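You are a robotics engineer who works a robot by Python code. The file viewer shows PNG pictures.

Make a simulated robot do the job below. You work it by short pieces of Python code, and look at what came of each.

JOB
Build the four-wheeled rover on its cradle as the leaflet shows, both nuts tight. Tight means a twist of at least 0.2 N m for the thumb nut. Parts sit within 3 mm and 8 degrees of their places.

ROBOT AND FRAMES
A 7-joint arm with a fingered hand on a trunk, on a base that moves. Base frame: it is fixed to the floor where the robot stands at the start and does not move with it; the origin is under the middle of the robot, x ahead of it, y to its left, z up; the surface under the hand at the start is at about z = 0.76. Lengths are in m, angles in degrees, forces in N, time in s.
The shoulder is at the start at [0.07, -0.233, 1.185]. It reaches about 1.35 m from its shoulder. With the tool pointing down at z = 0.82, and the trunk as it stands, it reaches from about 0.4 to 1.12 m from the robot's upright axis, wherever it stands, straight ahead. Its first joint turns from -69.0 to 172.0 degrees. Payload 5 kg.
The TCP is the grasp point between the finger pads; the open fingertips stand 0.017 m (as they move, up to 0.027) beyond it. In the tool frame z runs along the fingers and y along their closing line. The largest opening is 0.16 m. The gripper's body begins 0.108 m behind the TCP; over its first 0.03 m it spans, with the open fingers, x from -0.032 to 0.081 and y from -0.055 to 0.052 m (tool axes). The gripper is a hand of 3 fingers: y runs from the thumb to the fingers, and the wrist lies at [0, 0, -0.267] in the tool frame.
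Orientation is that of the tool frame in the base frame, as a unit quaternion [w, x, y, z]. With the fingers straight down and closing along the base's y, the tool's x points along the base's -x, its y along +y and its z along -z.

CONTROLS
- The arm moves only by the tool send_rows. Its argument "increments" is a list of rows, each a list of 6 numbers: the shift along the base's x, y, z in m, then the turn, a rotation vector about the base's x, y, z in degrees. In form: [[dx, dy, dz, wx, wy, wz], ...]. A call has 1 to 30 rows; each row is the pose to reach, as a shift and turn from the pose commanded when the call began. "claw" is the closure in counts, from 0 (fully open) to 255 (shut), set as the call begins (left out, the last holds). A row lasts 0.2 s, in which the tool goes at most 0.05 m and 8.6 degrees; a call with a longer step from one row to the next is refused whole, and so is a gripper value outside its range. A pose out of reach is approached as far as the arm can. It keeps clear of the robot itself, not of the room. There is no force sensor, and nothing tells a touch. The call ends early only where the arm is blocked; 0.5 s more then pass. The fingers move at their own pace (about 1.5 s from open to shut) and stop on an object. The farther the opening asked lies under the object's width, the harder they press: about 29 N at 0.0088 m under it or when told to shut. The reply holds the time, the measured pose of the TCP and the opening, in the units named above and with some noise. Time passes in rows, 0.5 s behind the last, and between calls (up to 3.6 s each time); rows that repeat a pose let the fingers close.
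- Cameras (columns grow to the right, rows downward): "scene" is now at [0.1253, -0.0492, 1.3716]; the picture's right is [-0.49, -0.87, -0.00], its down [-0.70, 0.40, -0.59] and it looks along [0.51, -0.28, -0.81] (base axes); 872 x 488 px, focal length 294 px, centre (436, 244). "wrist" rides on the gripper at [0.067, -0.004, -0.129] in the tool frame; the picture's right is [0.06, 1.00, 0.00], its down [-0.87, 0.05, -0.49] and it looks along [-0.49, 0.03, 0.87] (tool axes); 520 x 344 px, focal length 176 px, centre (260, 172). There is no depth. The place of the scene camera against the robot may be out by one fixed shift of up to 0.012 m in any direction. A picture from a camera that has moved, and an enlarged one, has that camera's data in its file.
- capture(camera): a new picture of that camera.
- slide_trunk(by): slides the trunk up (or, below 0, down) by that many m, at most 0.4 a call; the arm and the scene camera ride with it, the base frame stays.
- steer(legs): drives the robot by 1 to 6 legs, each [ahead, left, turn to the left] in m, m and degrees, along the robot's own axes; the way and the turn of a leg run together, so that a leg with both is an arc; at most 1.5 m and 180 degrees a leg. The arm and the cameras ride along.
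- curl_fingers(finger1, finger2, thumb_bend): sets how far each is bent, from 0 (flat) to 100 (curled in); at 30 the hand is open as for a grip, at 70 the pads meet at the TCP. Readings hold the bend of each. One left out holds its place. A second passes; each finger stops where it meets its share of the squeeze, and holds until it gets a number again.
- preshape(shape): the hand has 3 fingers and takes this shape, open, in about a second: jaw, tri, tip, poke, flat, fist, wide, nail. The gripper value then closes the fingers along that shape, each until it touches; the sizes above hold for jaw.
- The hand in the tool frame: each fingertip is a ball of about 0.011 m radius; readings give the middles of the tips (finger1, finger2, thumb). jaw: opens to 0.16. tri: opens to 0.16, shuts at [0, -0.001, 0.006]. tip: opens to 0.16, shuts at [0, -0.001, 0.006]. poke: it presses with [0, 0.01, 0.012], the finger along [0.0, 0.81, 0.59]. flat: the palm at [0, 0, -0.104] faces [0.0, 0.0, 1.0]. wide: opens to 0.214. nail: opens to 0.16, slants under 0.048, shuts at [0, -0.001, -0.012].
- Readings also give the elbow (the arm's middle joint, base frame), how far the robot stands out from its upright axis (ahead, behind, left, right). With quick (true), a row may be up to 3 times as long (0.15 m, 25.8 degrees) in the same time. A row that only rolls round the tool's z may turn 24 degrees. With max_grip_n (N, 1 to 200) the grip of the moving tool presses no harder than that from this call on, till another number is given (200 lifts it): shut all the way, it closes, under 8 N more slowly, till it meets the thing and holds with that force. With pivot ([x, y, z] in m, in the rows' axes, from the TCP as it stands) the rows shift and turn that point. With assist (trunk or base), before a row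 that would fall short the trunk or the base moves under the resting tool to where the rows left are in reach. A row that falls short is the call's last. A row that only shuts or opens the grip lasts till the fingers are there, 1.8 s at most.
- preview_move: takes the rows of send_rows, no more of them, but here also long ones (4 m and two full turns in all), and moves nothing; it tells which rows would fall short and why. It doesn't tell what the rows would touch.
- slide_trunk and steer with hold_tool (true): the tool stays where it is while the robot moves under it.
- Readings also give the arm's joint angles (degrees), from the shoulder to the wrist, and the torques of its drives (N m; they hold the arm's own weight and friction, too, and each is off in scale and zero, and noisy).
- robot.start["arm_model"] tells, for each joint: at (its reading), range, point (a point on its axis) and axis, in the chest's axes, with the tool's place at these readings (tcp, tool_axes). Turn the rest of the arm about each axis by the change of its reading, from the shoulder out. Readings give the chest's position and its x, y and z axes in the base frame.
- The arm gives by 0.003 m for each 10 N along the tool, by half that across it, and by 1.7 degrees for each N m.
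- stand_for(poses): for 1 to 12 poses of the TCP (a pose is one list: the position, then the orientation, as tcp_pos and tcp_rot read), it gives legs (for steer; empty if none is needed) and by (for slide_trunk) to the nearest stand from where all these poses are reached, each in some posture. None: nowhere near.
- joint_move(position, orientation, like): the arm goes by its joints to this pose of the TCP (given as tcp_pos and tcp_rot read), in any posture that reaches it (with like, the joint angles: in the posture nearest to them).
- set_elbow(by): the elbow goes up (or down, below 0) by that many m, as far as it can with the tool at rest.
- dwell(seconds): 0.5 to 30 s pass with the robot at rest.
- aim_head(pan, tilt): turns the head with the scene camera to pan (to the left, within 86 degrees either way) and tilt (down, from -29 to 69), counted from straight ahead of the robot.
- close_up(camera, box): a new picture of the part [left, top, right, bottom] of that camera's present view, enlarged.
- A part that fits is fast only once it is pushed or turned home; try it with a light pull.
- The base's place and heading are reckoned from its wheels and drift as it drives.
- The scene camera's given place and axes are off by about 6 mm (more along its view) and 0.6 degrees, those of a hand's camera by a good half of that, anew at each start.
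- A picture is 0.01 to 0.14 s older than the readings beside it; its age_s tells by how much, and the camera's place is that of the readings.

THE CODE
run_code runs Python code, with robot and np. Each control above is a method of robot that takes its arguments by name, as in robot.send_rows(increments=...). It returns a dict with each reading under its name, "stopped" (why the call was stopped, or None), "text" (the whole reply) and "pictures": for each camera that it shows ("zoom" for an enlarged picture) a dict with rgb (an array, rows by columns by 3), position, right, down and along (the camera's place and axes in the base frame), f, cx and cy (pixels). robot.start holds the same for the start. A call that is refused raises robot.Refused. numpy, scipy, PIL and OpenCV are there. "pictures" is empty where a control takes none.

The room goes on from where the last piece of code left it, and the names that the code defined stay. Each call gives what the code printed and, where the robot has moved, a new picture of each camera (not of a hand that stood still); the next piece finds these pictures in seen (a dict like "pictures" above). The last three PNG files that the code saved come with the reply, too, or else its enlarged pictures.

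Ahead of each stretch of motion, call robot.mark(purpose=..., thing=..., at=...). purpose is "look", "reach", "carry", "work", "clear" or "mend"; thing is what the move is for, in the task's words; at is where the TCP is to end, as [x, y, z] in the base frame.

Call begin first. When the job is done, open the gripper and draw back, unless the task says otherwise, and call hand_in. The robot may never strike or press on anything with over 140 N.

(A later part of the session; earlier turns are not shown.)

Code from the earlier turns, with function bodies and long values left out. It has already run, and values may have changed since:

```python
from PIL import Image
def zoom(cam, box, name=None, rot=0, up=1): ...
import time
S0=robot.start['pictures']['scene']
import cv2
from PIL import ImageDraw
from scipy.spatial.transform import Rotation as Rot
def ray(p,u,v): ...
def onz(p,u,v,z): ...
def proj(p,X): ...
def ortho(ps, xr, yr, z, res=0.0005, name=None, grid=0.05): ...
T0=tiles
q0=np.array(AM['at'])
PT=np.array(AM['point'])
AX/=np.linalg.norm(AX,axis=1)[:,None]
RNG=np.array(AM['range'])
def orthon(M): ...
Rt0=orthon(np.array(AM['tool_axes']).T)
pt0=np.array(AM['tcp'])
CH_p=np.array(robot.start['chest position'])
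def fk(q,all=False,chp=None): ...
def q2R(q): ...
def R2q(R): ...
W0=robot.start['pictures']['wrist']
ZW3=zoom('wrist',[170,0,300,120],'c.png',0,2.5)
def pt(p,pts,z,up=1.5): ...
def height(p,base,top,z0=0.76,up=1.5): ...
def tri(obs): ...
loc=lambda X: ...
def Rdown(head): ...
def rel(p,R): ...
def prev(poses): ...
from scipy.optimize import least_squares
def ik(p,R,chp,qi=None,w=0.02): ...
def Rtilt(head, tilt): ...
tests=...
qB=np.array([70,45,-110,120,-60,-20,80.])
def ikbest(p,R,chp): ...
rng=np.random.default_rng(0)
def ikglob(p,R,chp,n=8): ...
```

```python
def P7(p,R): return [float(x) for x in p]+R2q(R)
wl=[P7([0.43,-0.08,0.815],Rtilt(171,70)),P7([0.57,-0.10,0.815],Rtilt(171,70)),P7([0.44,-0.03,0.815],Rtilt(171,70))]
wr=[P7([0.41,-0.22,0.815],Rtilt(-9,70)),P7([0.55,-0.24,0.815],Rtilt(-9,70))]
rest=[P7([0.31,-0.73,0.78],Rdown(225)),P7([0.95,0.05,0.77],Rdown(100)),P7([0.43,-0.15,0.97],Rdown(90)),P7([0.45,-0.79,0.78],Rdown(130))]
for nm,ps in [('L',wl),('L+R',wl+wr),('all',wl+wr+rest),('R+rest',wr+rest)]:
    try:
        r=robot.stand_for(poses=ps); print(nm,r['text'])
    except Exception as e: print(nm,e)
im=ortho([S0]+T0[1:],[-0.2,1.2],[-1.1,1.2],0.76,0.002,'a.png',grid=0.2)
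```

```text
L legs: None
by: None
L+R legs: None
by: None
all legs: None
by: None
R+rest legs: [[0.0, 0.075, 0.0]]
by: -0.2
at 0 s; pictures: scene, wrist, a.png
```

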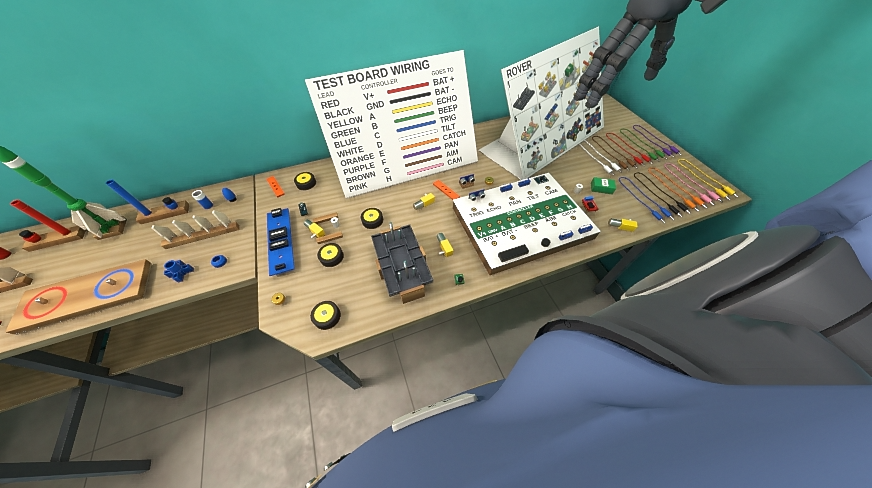

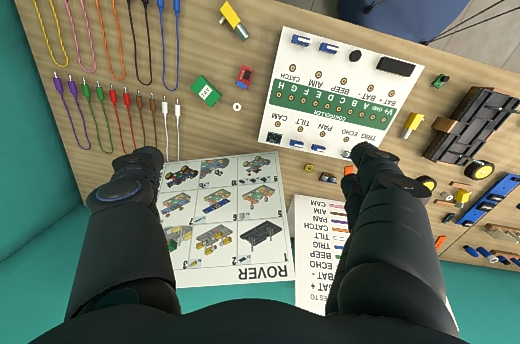

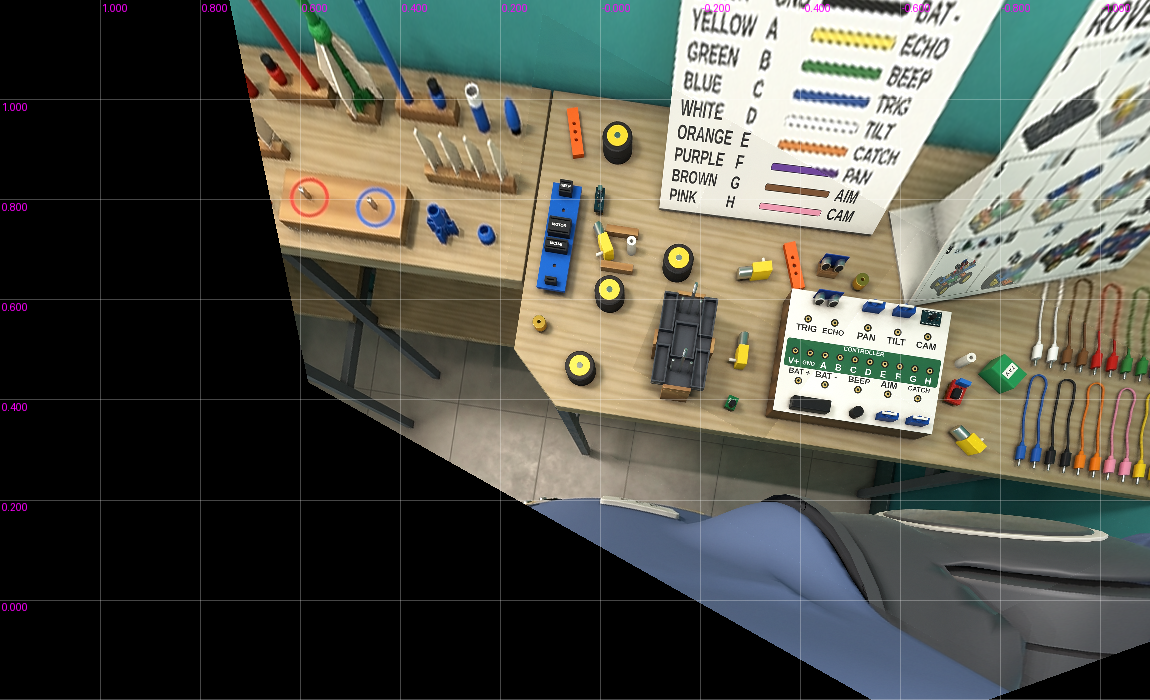

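```python
def skew(a): return np.array([[0,-a[2],a[1]],[a[2],0,-a[0]],[-a[1],a[0],0]])
KS=[skew(a) for a in AX]
def fkb(Q):
    n=len(Q); R=np.tile(np.eye(3),(n,1,1)); t=np.zeros((n,3)); ax=[];ps=[]
    for i in range(7):
        ax.append(R@AX[i]); ps.append(R@PT[i]+t)
        a=np.radians(Q[:,i]-q0[i])[:,None,None]
        Ri=np.eye(3)+np.sin(a)*KS[i]+(1-np.cos(a))*(KS[i]@KS[i])
        t=t+np.einsum('nij,nj->ni',R,PT[i]-Ri@PT[i]); R=R@Ri
    p=R@pt0+t; Rw=R@Rt0
    ax=np.stack(ax,1); ps=np.stack(ps,1)
    J=np.concatenate([np.cross(ax,p[:,None]-ps),ax*0.3],2).transpose(0,2,1)
    return p,Rw,J,ps
def ikb(P,Rs,Q,marg=6,it=60):
    lo=RNG[:,0]+marg; hi=RNG[:,1]-marg; lo[6]=-900; hi[6]=900; lo[3]=12
    Q=np.clip(Q,lo,hi)
    for k in range(it):
        p,R,J,_=fkb(Q)
        e=np.concatenate([P-p,0.3*Rot.from_matrix(Rs@R.transpose(0,2,1)).as_rotvec()],1)
        g=np.einsum('nij,ni->nj',J,e)
        free=~(((Q<=lo+1e-6)&(g<0))|((Q>=hi-1e-6)&(g>0)))
        Jf=J*free[:,None,:]
        dq=np.einsum('nij,ni->nj',Jf,np.linalg.solve(Jf@Jf.transpose(0,2,1)+np.eye(6)*0.002,e[...,None])[...,0])
        Q=np.clip(Q+np.clip(np.degrees(dq),-15,15),lo,hi)
    p,R,J,ps=fkb(Q)
    e=np.concatenate([P-p,0.3*Rot.from_matrix(Rs@R.transpose(0,2,1)).as_rotvec()],1)
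    return Q,np.linalg.norm(e,axis=1),ps
def Rz(a): return Rot.from_euler('z',a,degrees=True).as_matrix()
seeds=np.array([qB,[30,70,-60,120,-45,0,80],[110,10,-130,100,-60,20,30],[20,10,0,100,40,0,60],[40,40,-20,70,0,-40,0]],float)
def feas(stands,p,R,marg=6):
    P=[];Rs=[]
    for bx,by,h,tz in stands:
        Rb=Rz(h); P.append(Rb.T@(np.array(p)-np.array([bx,by,1.185+tz]))); Rs.append(Rb.T@R)
    P=np.repeat(np.array(P),len(seeds),0); Rs=np.repeat(np.array(Rs),len(seeds),0)
    Q,e,ps=ikb(P,Rs,np.tile(seeds,(len(stands),1)),marg)
    ez=ps[:,3,2]+1.185+np.repeat([s[3] for s in stands],len(seeds))
    e=e+(ez<0.92)*0.05
    e=e.reshape(len(stands),-1); i=e.argmin(1)
    return e.min(1),Q.reshape(len(stands),-1,7)[np.arange(len(stands)),i]
stands=[(bx,by,h,tz) for bx in [-0.15,-0.05,0.05,0.15] for by in [0.15,0.3,0.45,0.6] for h in [0,-20,-40,-60,-80] for tz in [-0.1,0.1,0.3]]
t=time.time()
need={'L':([0.43,-0.08,0.815],Rtilt(171,70)),'Lf':([0.57,-0.10,0.815],Rtilt(171,70)),'R':([0.41,-0.24,0.815],Rtilt(-9,70)),'Rf':([0.55,-0.26,0.815],Rtilt(-9,70)),
'M4':([0.31,-0.73,0.78],Rdown(225)),'bat':([0.45,-0.79,0.78],Rdown(130)),'bar2':([0.93,0.05,0.77],Rdown(100)),'hi':([0.43,-0.15,0.96],Rdown(90)),'nut':([0.545,0.12,0.85],Rdown(90))}
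FE={k:feas(stands,*v)[0] for k,v in need.items()}
print(time.time()-t)
for i,s in enumerate(stands):
    ok=[k for k in need if FE[k][i]<0.002]
    if ('L' in ok and 'Lf' in ok): print(s,' '.join(ok))
```

```text
11.21367359161377
(-0.15, 0.6, 0, 0.3) L Lf hi nut
(-0.15, 0.6, -20, 0.3) L Lf hi nut
(-0.15, 0.6, -40, 0.3) L Lf hi nut
(-0.05, 0.6, 0, 0.3) L Lf bar2 hi nut
(-0.05, 0.6, -20, 0.3) L Lf hi nut
(-0.05, 0.6, -40, 0.3) L Lf hi nut
(0.05, 0.6, 0, 0.3) L Lf R bar2 hi nut
(0.05, 0.6, -20, 0.3) L Lf bar2 hi nut
(0.05, 0.6, -40, 0.3) L Lf hi nut
(0.05, 0.6, -60, 0.3) L Lf hi nut
(0.15, 0.6, 0, 0.3) L Lf R bar2 hi nut
(0.15, 0.6, -20, 0.3) L Lf R bar2 hi nut
(0.15, 0.6, -40, 0.3) L Lf bar2 hi nut
(0.15, 0.6, -60, 0.3) L Lf hi nut
(0.15, 0.6, -80, 0.3) L Lf hi nut
at 0 s; pictures: none, as the robot has not moved
```

```python
LOG=[]
def show(r):
    print({k:r[k] for k in ['stopped','clock','tcp_pos','tcp_rot','finger_gap','bend','fingertips','joint angles','joint torques'] if k in r})
robot.mark(purpose='reach',thing='first motor',at=[0.31,-0.73,0.78])
r=robot.steer(legs=[[-0.08,0.12,0]]); LOG.append(r); print(r['text'])
r=robot.slide_trunk(by=0.17,hold_tool=True); LOG.append(r); print(r['text'])
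```

```text
clock: 1.9
tcp_pos: [0.3864, -0.5327, 1.0803]
tcp_rot: [-0.001, 0.001, 1.0, 0.001]
finger_gap: 0.1602
shape: jaw
bend: [30.0, 30.0, 30.0]
fingertips: [[0.0149, 0.0895, 0.0061], [-0.015, 0.0906, 0.006], [0.0003, -0.0925, 0.005]]
joint angles: [12.8, 125.5, -11.4, 118.8, -75.2, 31.5, 25.3]
joint torques: [11.33, 37.62, 12.84, -5.88, 0.13, -0.18, -0.13]
elbow: [-0.044, -0.5738, 1.5057]
trunk travel left (down, up): [-0.575, 0.365]
robot x, y, heading: [-0.079, 0.1206, 0.1]
stands out: [0.523, 0.28, 0.28, 0.8]
chest position: [-0.0775, 0.114, 1.1841]
chest axes: [[1.0, -0.0011, -0.0016], [0.0011, 1.0, 0.0058], [0.0016, -0.0058, 1.0]]
head pan, tilt: [-29.4, 53.9]
clock: 4.8
tcp_pos: [0.3863, -0.5327, 1.0794]
tcp_rot: [-0.001, 0.001, 1.0, 0.001]
finger_gap: 0.1602
shape: jaw
bend: [30.0, 30.0, 30.0]
fingertips: [[0.0149, 0.0895, 0.0061], [-0.015, 0.0906, 0.006], [0.0003, -0.0925, 0.005]]
joint angles: [9.1, 114.9, -19.5, 122.6, -68.8, 15.4, 29.3]
joint torques: [13.97, 40.72, 12.79, -1.19, 0.13, -0.16, -0.13]
elbow: [-0.009, -0.6258, 1.5829]
trunk travel left (down, up): [-0.745, 0.195]
robot x, y, heading: [-0.0789, 0.1204, 0.1]
stands out: [0.524, 0.28, 0.28, 0.853]
chest position: [-0.0759, 0.1121, 1.3523]
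chest axes: [[1.0, -0.001, -0.0018], [0.0011, 1.0, 0.0061], [0.0018, -0.0061, 1.0]]
head pan, tilt: [-29.4, 53.9]
at 5 s; pictures: scene, wrist
```

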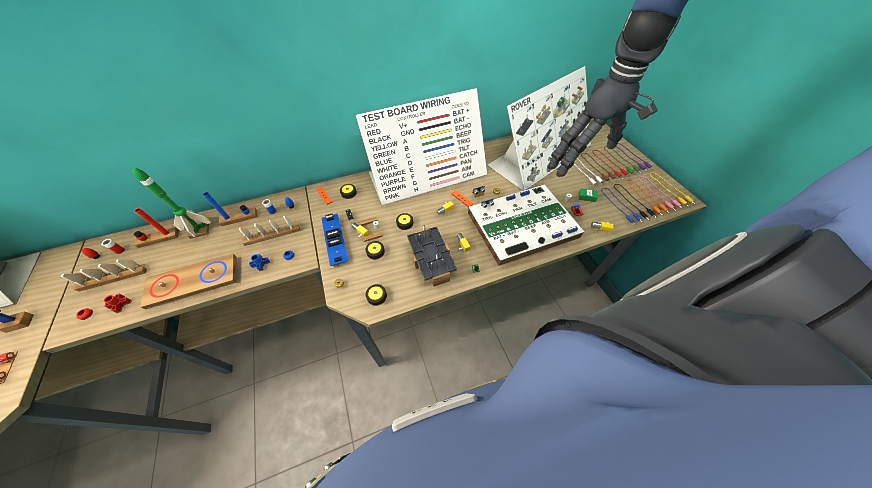

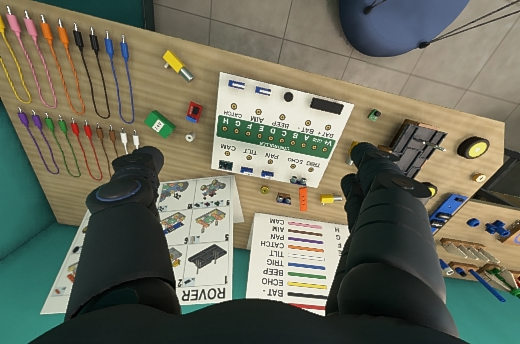

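```python
SZ={'wrist':(520,344),'scene':(872,488)}
def snap(cam,box=None,k=3):
    W,H=SZ[cam]
    box=[0,0,W,H] if box is None else [int(round(b)) for b in box]
    box=[max(0,box[0]),max(0,box[1]),min(W,box[2]),min(H,box[3])]
    tw,th=int(round(W/k)),int(round(H/k))
    ow,oh=(box[2]-box[0])*k,(box[3]-box[1])*k
    out=np.zeros((oh,ow,3),np.float32); wt=np.zeros((oh,ow),np.float32); res=None
    def starts(a,b,t,M):
        if b-a<=t-2: return [int(np.clip((a+b-t)//2,0,M-t))]
        n=int(np.ceil((b-a-t+2)/(t-4)))+1
        return sorted(set(int(np.clip(round(x),0,M-t)) for x in np.linspace(a-1,b-t+1,n)))
    for x0 in starts(box[0],box[2],tw,W):
        for y0 in starts(box[1],box[3],th,H):
            p=zoom(cam,[x0,y0,x0+tw,y0+th])
            if res is None:
                f0={'wrist':176.4,'scene':294.2}[cam]
                res={kk:p[kk] for kk in ['position','right','down','along']}
                res.update(f=f0*k,cx=(W/2-box[0])*k,cy=(H/2-box[1])*k,cam=cam)
            s=p['f']/res['f']
            M=np.array([[s,0,p['cx']-0.5+s*(0.5-res['cx'])],[0,s,p['cy']-0.5+s*(0.5-res['cy'])]])
            yy,xx=np.mgrid[0:H,0:W]; w=(np.minimum(np.minimum(xx+1,W-xx),np.minimum(yy+1,H-yy)).clip(0,20)**2).astype(np.float32)
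            fl=cv2.INTER_CUBIC|cv2.WARP_INVERSE_MAP
            ww=cv2.warpAffine(w,M,(ow,oh),flags=cv2.INTER_NEAREST|cv2.WARP_INVERSE_MAP)
            out+=cv2.warpAffine(p['rgb'].astype(np.float32),M,(ow,oh),flags=fl,borderMode=cv2.BORDER_REPLICATE)*ww[...,None]; wt+=ww
    res['rgb']=(out/np.maximum(wt,1e-6)[...,None]).clip(0,255).astype(np.uint8)
    return res
t=time.time()
SN={}
SN['s1']=snap('scene',[310,120,660,320],6); print(time.time()-t)
SN['w1']=snap('wrist',[100,30,520,240],5); print(time.time()-t)
Image.fromarray(SN['w1']['rgb']).resize((1400,700),Image.LANCZOS).save('a.png')
p=zoom('scene',[500,60,645,141],'b.png',0,1.5)
print({k:v for k,v in SN['s1'].items() if k!='rgb'},{k:v for k,v in SN['w1'].items() if k!='rgb'})
```

```text
15.275573253631592
34.68692994117737
{'position': array([0.0469, 0.0693, 1.5394]), 'right': array([-0.4921, -0.8705, -0.0044]), 'down': array([-0.7042,  0.4011, -0.5858]), 'along': array([ 0.5117, -0.2852, -0.8104]), 'f': 1765.1999999999998, 'cx': 756.0, 'cy': 744.0, 'cam': 'scene'} {'position': array([ 0.3193, -0.5371,  1.2084]), 'right': array([-0.0619,  0.9981,  0.0021]), 'down': array([0.8703, 0.053 , 0.4896]), 'along': array([ 0.4886,  0.0322, -0.8719]), 'f': 882.0, 'cx': 800.0, 'cy': 710.0, 'cam': 'wrist'}
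at 5 s; pictures: a.png, b.png
```

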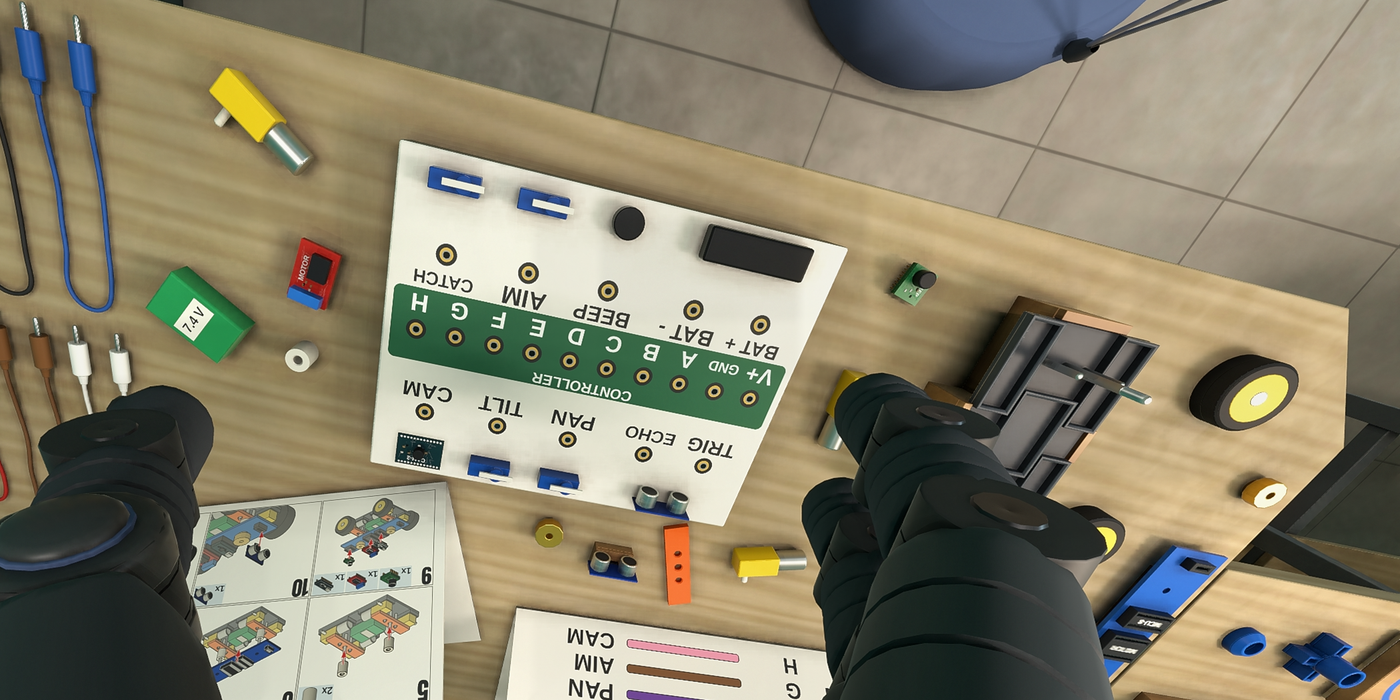

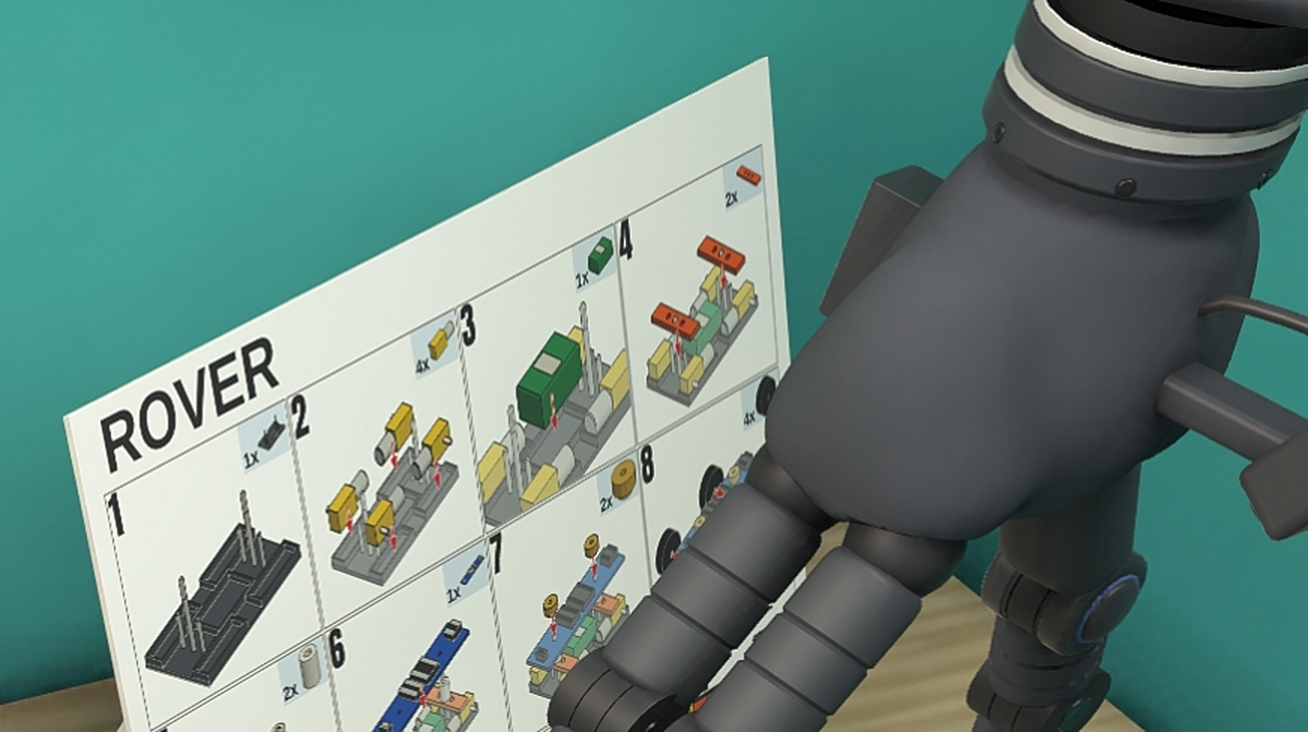

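```python
def multi(ims,name):
    W=sum(i.width for i in ims)+5*(len(ims)-1); H=max(i.height for i in ims)
    o=Image.new('RGB',(W,H)); x=0
    for i in ims: o.paste(i,(x,0)); x+=i.width+5
    o.save(name)
multi([ortho(p,[0.25,0.37],[-0.79,-0.67],0.784,0.00025,grid=0.02) for p in [SN['w1'],ZW3,SN['s1']]],'a.png')
from scipy.spatial.transform import Slerp
from scipy.interpolate import PchipInterpolator
cmd_p=np.array([0.3863,-0.5327,1.0800]); cmd_R=Rdown(90.1)
LAST=LOG[-1]
def claw(gap): return int(np.clip(round(255*(1-gap/0.16)),0,255))
def path_rows(wps,vmax=0.04,wmax=8.0,blend=0.04,vend=None,p0=None,R0=None):
    # wps: list of (p,R); rounded corners, eased ends; returns list of absolute (p,R)
    P=[cmd_p if p0 is None else p0]+[np.array(w[0],float) for w in wps]; Rs=[cmd_R if R0 is None else R0]+[w[1] for w in wps]
    pts=[P[0]]; rots=[Rs[0]]; s=[0.]
    for i in range(1,len(P)):
        rv=Rot.from_matrix(Rs[i]@Rs[i-1].T).as_rotvec()
        L=max(np.linalg.norm(P[i]-P[i-1])/vmax,np.degrees(np.linalg.norm(rv))/wmax,1e-3)
        n=max(2,int(L*20))
        for k in range(1,n+1):
            pts.append(P[i-1]+(P[i]-P[i-1])*k/n); rots.append(Rot.from_rotvec(rv*k/n).as_matrix()@Rs[i-1]); s.append(s[-1]+L/n)
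    pts=np.array(pts); s=np.array(s); T=s[-1]
    ramp=min(2.0,T); n=max(1,int(np.ceil(T+ramp)))
    tt=np.linspace(0,1,n*50+1); a=ramp/(T+ramp); v=np.minimum(1,np.minimum(tt,1-tt)/max(a,1e-6)); u=np.r_[0,np.cumsum((v[1:]+v[:-1])/2)]; u=u/u[-1]*T
    out=[]; sl=Slerp(s,Rot.from_matrix(np.array(rots)))
    for k in range(1,n+1):
        x=min(u[k*50],T); h=min(blend/vmax,x,T-x)
        xs=np.linspace(x-h,x+h,21)
        out.append((np.array([np.interp(xs,s,pts[:,j]).mean() for j in range(3)]),sl(np.clip(xs,0,T)).mean().as_matrix()))
    return out
def send(rows,gap=None,quiet=False,**kw):
    global cmd_p,cmd_R,LAST
    while rows:
        ch,rows=rows[:30],rows[30:]
        args=dict(increments=[[float(x) for x in rel(p,R)] for p,R in ch],**kw)
        if gap is not None: args['claw']=claw(gap)
        r=robot.send_rows(**args); LAST=r; LOG.append(r)
        cmd_p,cmd_R=ch[-1][0].copy(),ch[-1][1].copy(); r['cmd']=(cmd_p.copy(),cmd_R.copy())
        short='short' in r['text']
        if r['stopped'] or short:
            print('!!!',r['text']); break
    if not quiet: status(r)
    return r
def status(r=None):
    r=LAST if r is None else r
    e=np.degrees(Rot.from_matrix(q2R(r['tcp_rot'])@cmd_R.T).as_rotvec())
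    print('t',r['clock'],'tcp',r['tcp_pos'],'err mm',((np.array(r['tcp_pos'])-cmd_p)*1000).round(1),'deg',e.round(2),'gap',r['finger_gap'],r['bend'],r['fingertips'])
    print('   q',r['joint angles'],'tq',r['joint torques'],'chest',r['chest position'])
def go(wps,gap=None,vmax=0.04,wmax=8.0,blend=0.04,**kw): return send(path_rows(wps,vmax,wmax,blend),gap,**kw)
def pv(wps,**kw):
    rows=path_rows(wps,**kw); st=max(1,int(np.ceil(len(rows)/29)))
    rows=rows[::-1][::st][::-1]
    r=robot.preview_move(increments=[[float(x) for x in rel(p,R)] for p,R in rows]); print(len(rows),r['would fall short']); return r
pv([([0.33,-0.66,0.98],Rdown(160)),([0.31,-0.73,0.86],Rdown(225))])
pv([([0.33,-0.66,0.98],Rdown(160)),([0.31,-0.73,0.86],Rdown(225)),([0.31,-0.73,0.78],Rdown(225)),([0.31,-0.73,0.90],Rdown(225)),([0.44,-0.19,0.90],Rdown(171)),([0.44,-0.19,0.82],Rdown(171))])
```

```text
Traceback (most recent call last):
  File "code18", line 54, in <module>
    pv([([0.33,-0.66,0.98],Rdown(160)),([0.31,-0.73,0.86],Rdown(225))])
    ~~^^^^^^^^^^^^^^^^^^^^^^^^^^^^^^^^^^^^^^^^^^^^^^^^^^^^^^^^^^^^^^^^^
  File "code18", line 53, in pv
    r=robot.preview_move(increments=[[float(x) for x in rel(p,R)] for p,R in rows]); print(len(rows),r['would fall short']); return r
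                                                                                                     ~^^^^^^^^^^^^^^^^^^^^
KeyError: 'would fall short'
at 5 s; pictures: scene, wrist, a.png
```

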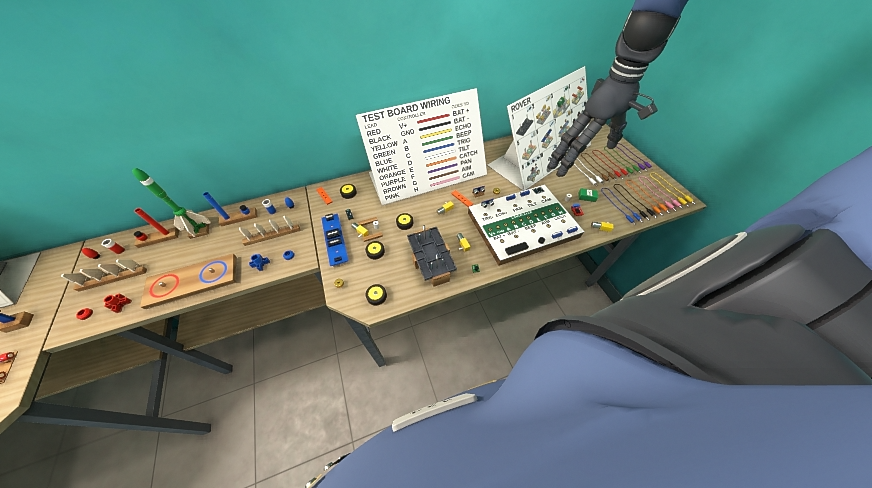

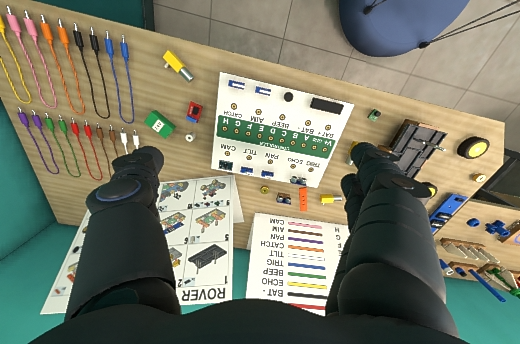

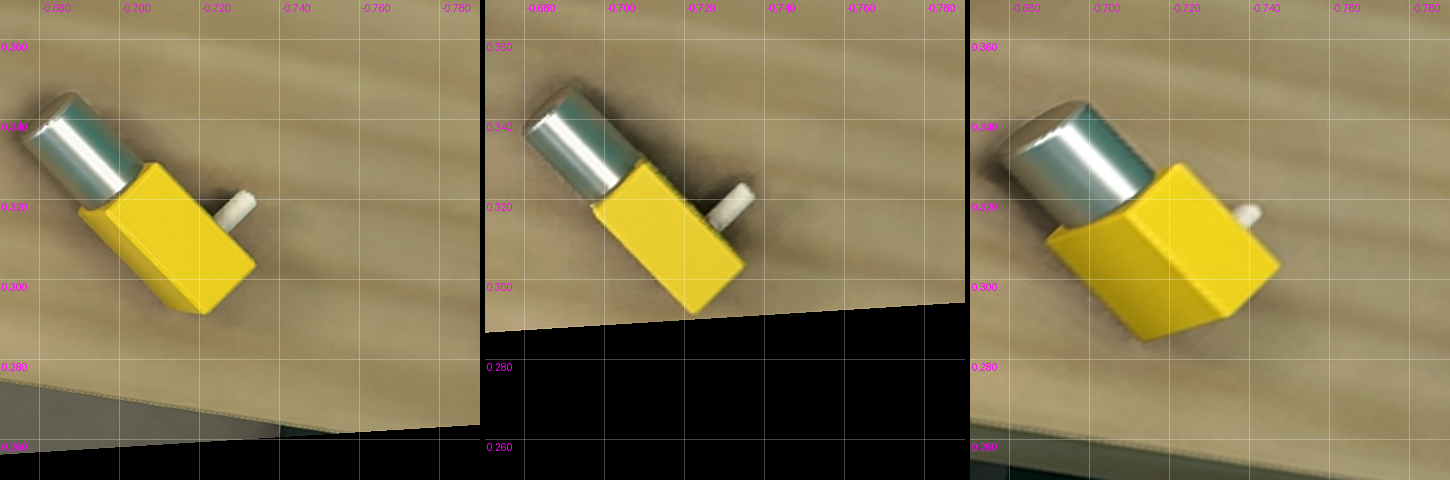

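```python
def pv(wps,**kw):
    rows=path_rows(wps,**kw); st=max(1,int(np.ceil(len(rows)/29)))
    rows=rows[::-1][::st][::-1]
    r=robot.preview_move(increments=[[float(x) for x in rel(p,R)] for p,R in rows]); print(len(rows),r['text'].split('\n')[0]); return r
a=[([0.335,-0.66,0.97],Rdown(160)),([0.319,-0.7065,0.86],Rdown(225))]
pv(a)
b=a+[([0.319,-0.7065,0.78],Rdown(225)),([0.319,-0.7065,0.90],Rdown(225)),([0.44,-0.19,0.90],Rdown(171)),([0.44,-0.19,0.82],Rdown(171))]
pv(b)
pv(b+[([0.44,-0.19,0.92],Rdown(171)),([0.7,0.0,0.9],Rdown(171))])
```

```text
19 every row is in reach
20 every row is in reach
25 every row is in reach
at 5 s; pictures: scene, wrist
```

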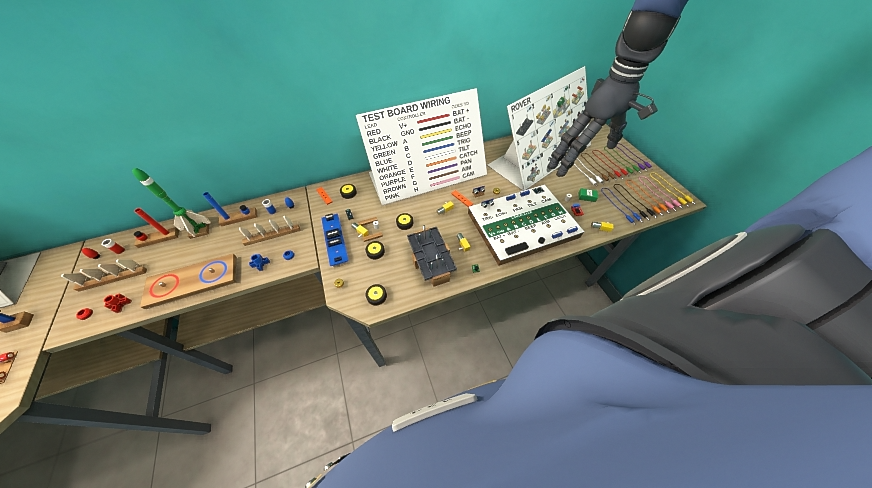

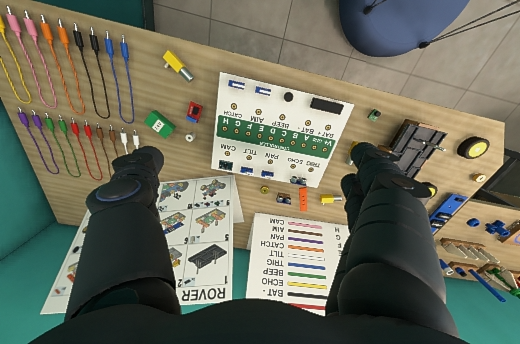

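```python
robot.mark(purpose='reach',thing='motor',at=[0.319,-0.7065,0.79])
r=go([([0.319,-0.7065,0.85],Rdown(225))],gap=0.085)
SN['w2']=snap('wrist',None,3)
Image.fromarray(SN['w2']['rgb']).save('a.png')
SN['s2']=snap('scene',[540,130,685,250],6)
Image.fromarray(SN['s2']['rgb']).save('b.png')
print(r['text'])
```

```text
t 9.8 tcp [0.3186, -0.7034, 0.853] err mm [-0.4  3.1  3. ] deg [-0.04 -0.11 -0.18] gap 0.0841 [49.0, 49.0, 49.0] [[0.0144, 0.0521, 0.0051], [-0.014, 0.0524, 0.0062], [-0.0005, -0.0536, 0.0048]]
   q [-5.7, 112.4, -43.1, 105.5, -37.8, 9.8, -122.3] tq [13.56, 48.78, 8.57, -0.75, 0.16, -0.38, -0.14] chest [-0.0764, 0.1105, 1.3534]
clock: 9.8
tcp_pos: [0.3186, -0.7034, 0.853]
tcp_rot: [0.0, 0.923, -0.384, 0.001]
finger_gap: 0.0841
shape: jaw
bend: [49.0, 49.0, 49.0]
fingertips: [[0.0144, 0.0521, 0.0051], [-0.014, 0.0524, 0.0062], [-0.0005, -0.0536, 0.0048]]
joint angles: [-5.7, 112.4, -43.1, 105.5, -37.8, 9.8, -122.3]
joint torques: [13.56, 48.78, 8.57, -0.75, 0.16, -0.38, -0.14]
elbow: [0.0375, -0.6428, 1.5412]
joints allow a turn about the tool's z of: [300.0, -80.0]
trunk travel left (down, up): [-0.745, 0.195]
robot x, y, heading: [-0.0789, 0.1204, 0.1]
stands out: [0.474, 0.28, 0.28, 0.906]
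chest position: [-0.0764, 0.1105, 1.3534]
chest axes: [[1.0, -0.001, -0.0018], [0.001, 1.0, 0.0067], [0.0018, -0.0067, 1.0]]
head pan, tilt: [-29.4, 53.9]
at 10 s; pictures: scene, wrist, a.png, b.png
```

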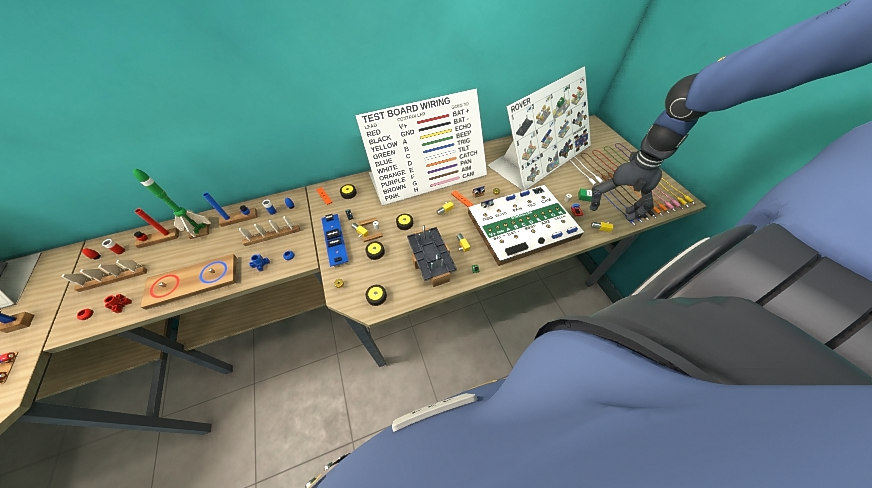

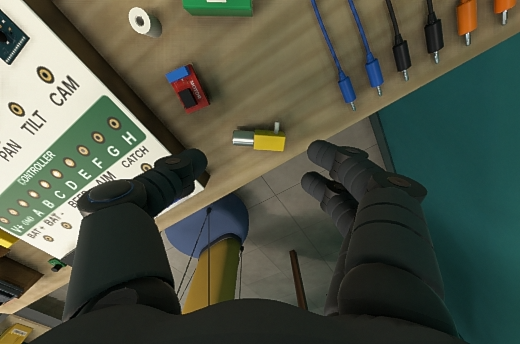

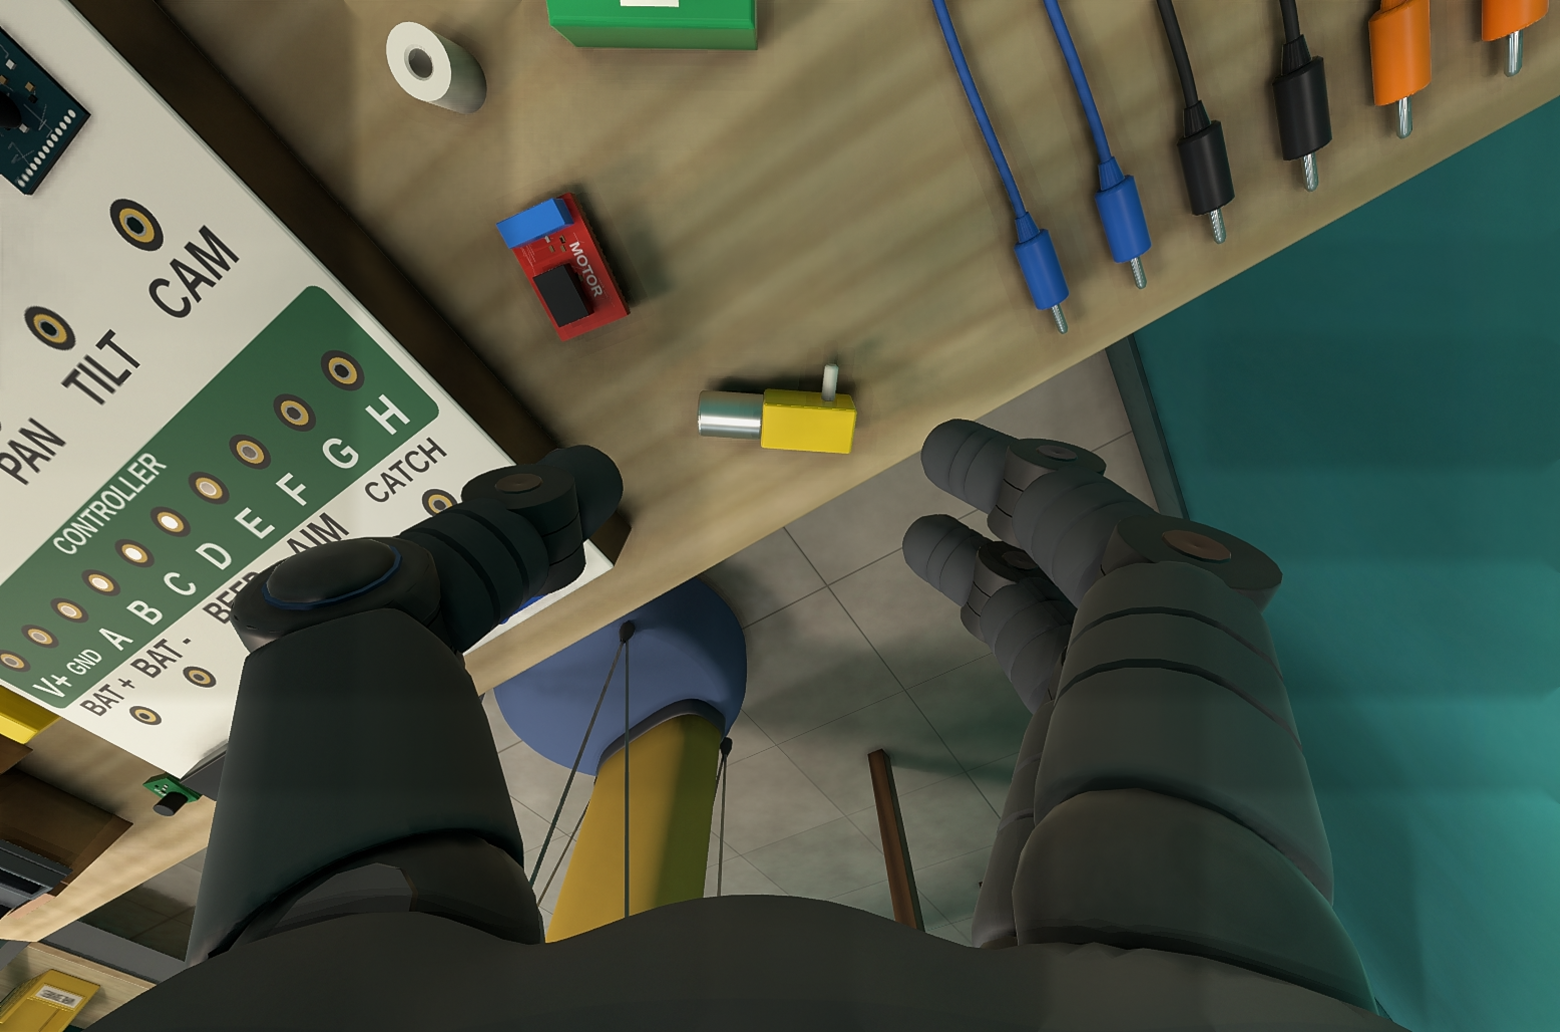

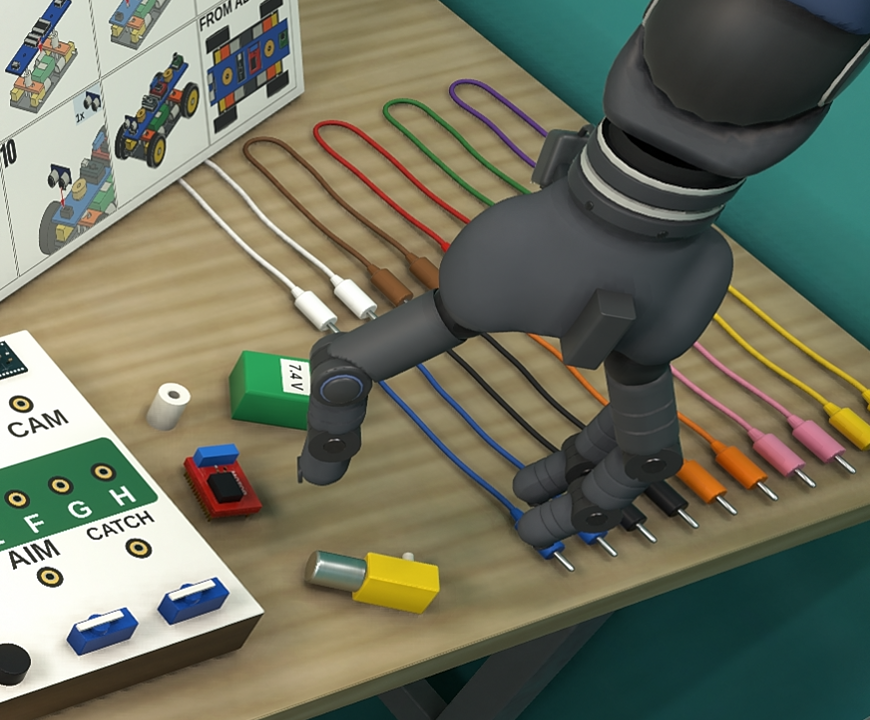

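```python
for nm,w in [('reply',r['pictures']['wrist']),('snap',SN['w2']),('seen',seen['wrist'])]:
    print(nm,w['position'],w['along'],w['right'],w.get('age_s'))
print(seen['scene']['position'],r['pictures']['scene']['position'])
def camR(p): return orthon(np.stack([p['right'],p['down'],p['along']],1))
def he(rd,w):
    Rt=q2R(rd['tcp_rot']); return Rt.T@(np.array(w['position'])-np.array(rd['tcp_pos'])),Rt.T@camR(w)
for rd,w in [(robot.start,W0),(LOG[1],SN['w1']),(r,r['pictures']['wrist']),(r,SN['w2'])]:
    a,b=he(rd,w); print(a,np.degrees(Rot.from_matrix(b).as_rotvec()))
p=zoom('scene',[520,85,665,166],'a.png',0,1.5)
```

```text
Traceback (most recent call last):
  File "code21", line 1, in <module>
    for nm,w in [('reply',r['pictures']['wrist']),('snap',SN['w2']),('seen',seen['wrist'])]:
                          ~~~~~~~~~~~~~^^^^^^^^^
KeyError: 'wrist'
at 10 s; pictures: none, as the robot has not moved
```

```python
for nm,w in [('snap',SN['w2']),('seen',seen['wrist'])]:
    print(nm,w['position'],w['along'],w['right'],w.get('age_s'))
print(seen['scene']['position'],SN['s2']['position'])
def camR(p): return orthon(np.stack([p['right'],p['down'],p['along']],1))
def he(rd,w):
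    Rt=q2R(rd['tcp_rot']); return Rt.T@(np.array(w['position'])-np.array(rd['tcp_pos'])),Rt.T@camR(w)
for rd,w in [(robot.start,W0),(LOG[1],SN['w1']),(LAST,seen['wrist']),(LAST,SN['w2'])]:
    a,b=he(rd,w); print(a,np.degrees(Rot.from_matrix(b).as_rotvec()))
p=zoom('scene',[520,85,665,166],'a.png',0,1.5)
```

```text
snap [ 0.3692 -0.7479  0.9812] [-0.3664  0.3234 -0.8724] [-0.6618 -0.7497 -0.    ] None
seen [ 0.3692 -0.7479  0.9812] [-0.3664  0.3234 -0.8724] [-0.6618 -0.7497 -0.    ] 0.112
[0.0469 0.0684 1.5407] [0.0469 0.0684 1.5407]
[ 0.0663 -0.0046 -0.1294] [-23.5259 -22.1975  84.3297]
[ 0.0672 -0.0043 -0.1289] [-23.5906 -22.1282  84.2744]
[ 0.0675 -0.0046 -0.1281] [-23.5822 -22.0355  84.2161]
[ 0.0675 -0.0046 -0.1281] [-23.5822 -22.0355  84.2161]
at 10 s; pictures: a.png
```

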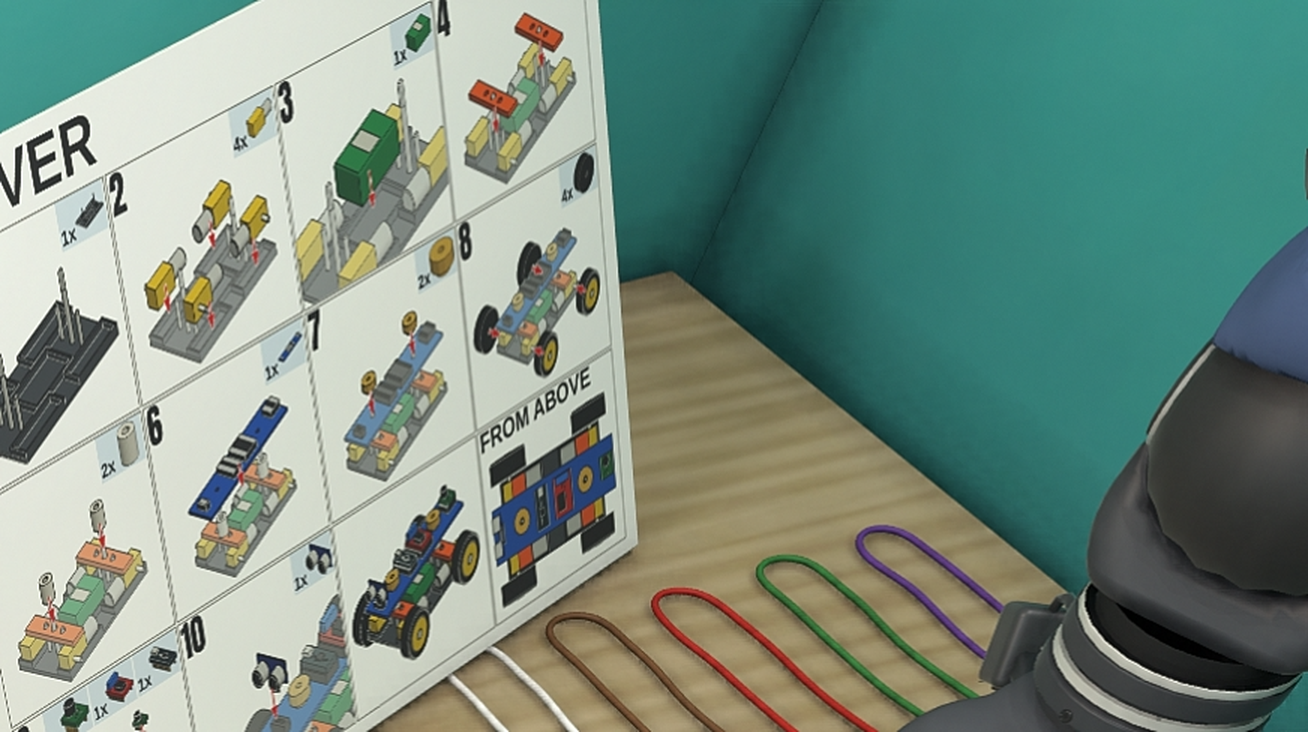

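```python
def crop(p,X,half,scale=1.0):
    uv=proj(p,X); x0,y0=int(uv[0]-half[0]),int(uv[1]-half[1])
    im=Image.fromarray(p['rgb']).crop((x0,y0,x0+2*half[0],y0+2*half[1]))
    if scale!=1: im=im.resize((int(im.width*scale),int(im.height*scale)),Image.BICUBIC)
    q=dict(p); q['rgb']=np.array(im); q['f']=p['f']*scale; q['cx']=(p['cx']-x0)*scale; q['cy']=(p['cy']-y0)*scale
    return q
def sphere_outline(p,C,rad):
    o=np.array(p['position']); d=C-o; L=np.linalg.norm(d); d/=L
    a=np.cross(d,[0.3,0.5,0.1]); a/=np.linalg.norm(a); b=np.cross(d,a); t=np.linspace(0,2*np.pi,60)[:,None]
    return C-d*rad**2/L+rad*np.sqrt(1-rad**2/L**2)*(a*np.cos(t)+b*np.sin(t))
def draw(p,lines,name=None,col=(255,0,255),im=None):
    im=Image.fromarray(p['rgb']).copy() if im is None else im; d=ImageDraw.Draw(im)
    for L in lines:
        uv=proj(p,np.array(L))-0.5
        if len(uv)==1: d.ellipse([uv[0,0]-2,uv[0,1]-2,uv[0,0]+2,uv[0,1]+2],outline=col)
        else: d.line([tuple(x) for x in uv],fill=col,width=1)
    if name: im.save(name)
    return im
HE_p=np.array([0.0670,-0.0045,-0.1288]); HE_R=Rot.from_rotvec(np.radians([-23.566,-22.12,84.27])).as_matrix()
def toolpose(w):
    R=camR(w)@HE_R.T; return np.array(w['position'])-R@HE_p,R
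SN['w2z']=snap('wrist',[160,110,360,210],6)
w=SN['w2z']; tp,tR=toolpose(w)
tips=np.array([[0.015,0.0523,0.0056],[-0.015,0.0523,0.0056],[0,-0.0536,0.005]])
draw(w,[sphere_outline(w,tp+tR@t,0.011) for t in tips],'a.png')
multi([ortho(p,[0.30,0.62],[-0.72,-0.30],0.80,0.0008,grid=0.05) for p in [SN['w1'],SN['w2'],SN['s1']]],'b.png')
```

```text
at 10 s; pictures: a.png, b.png
```

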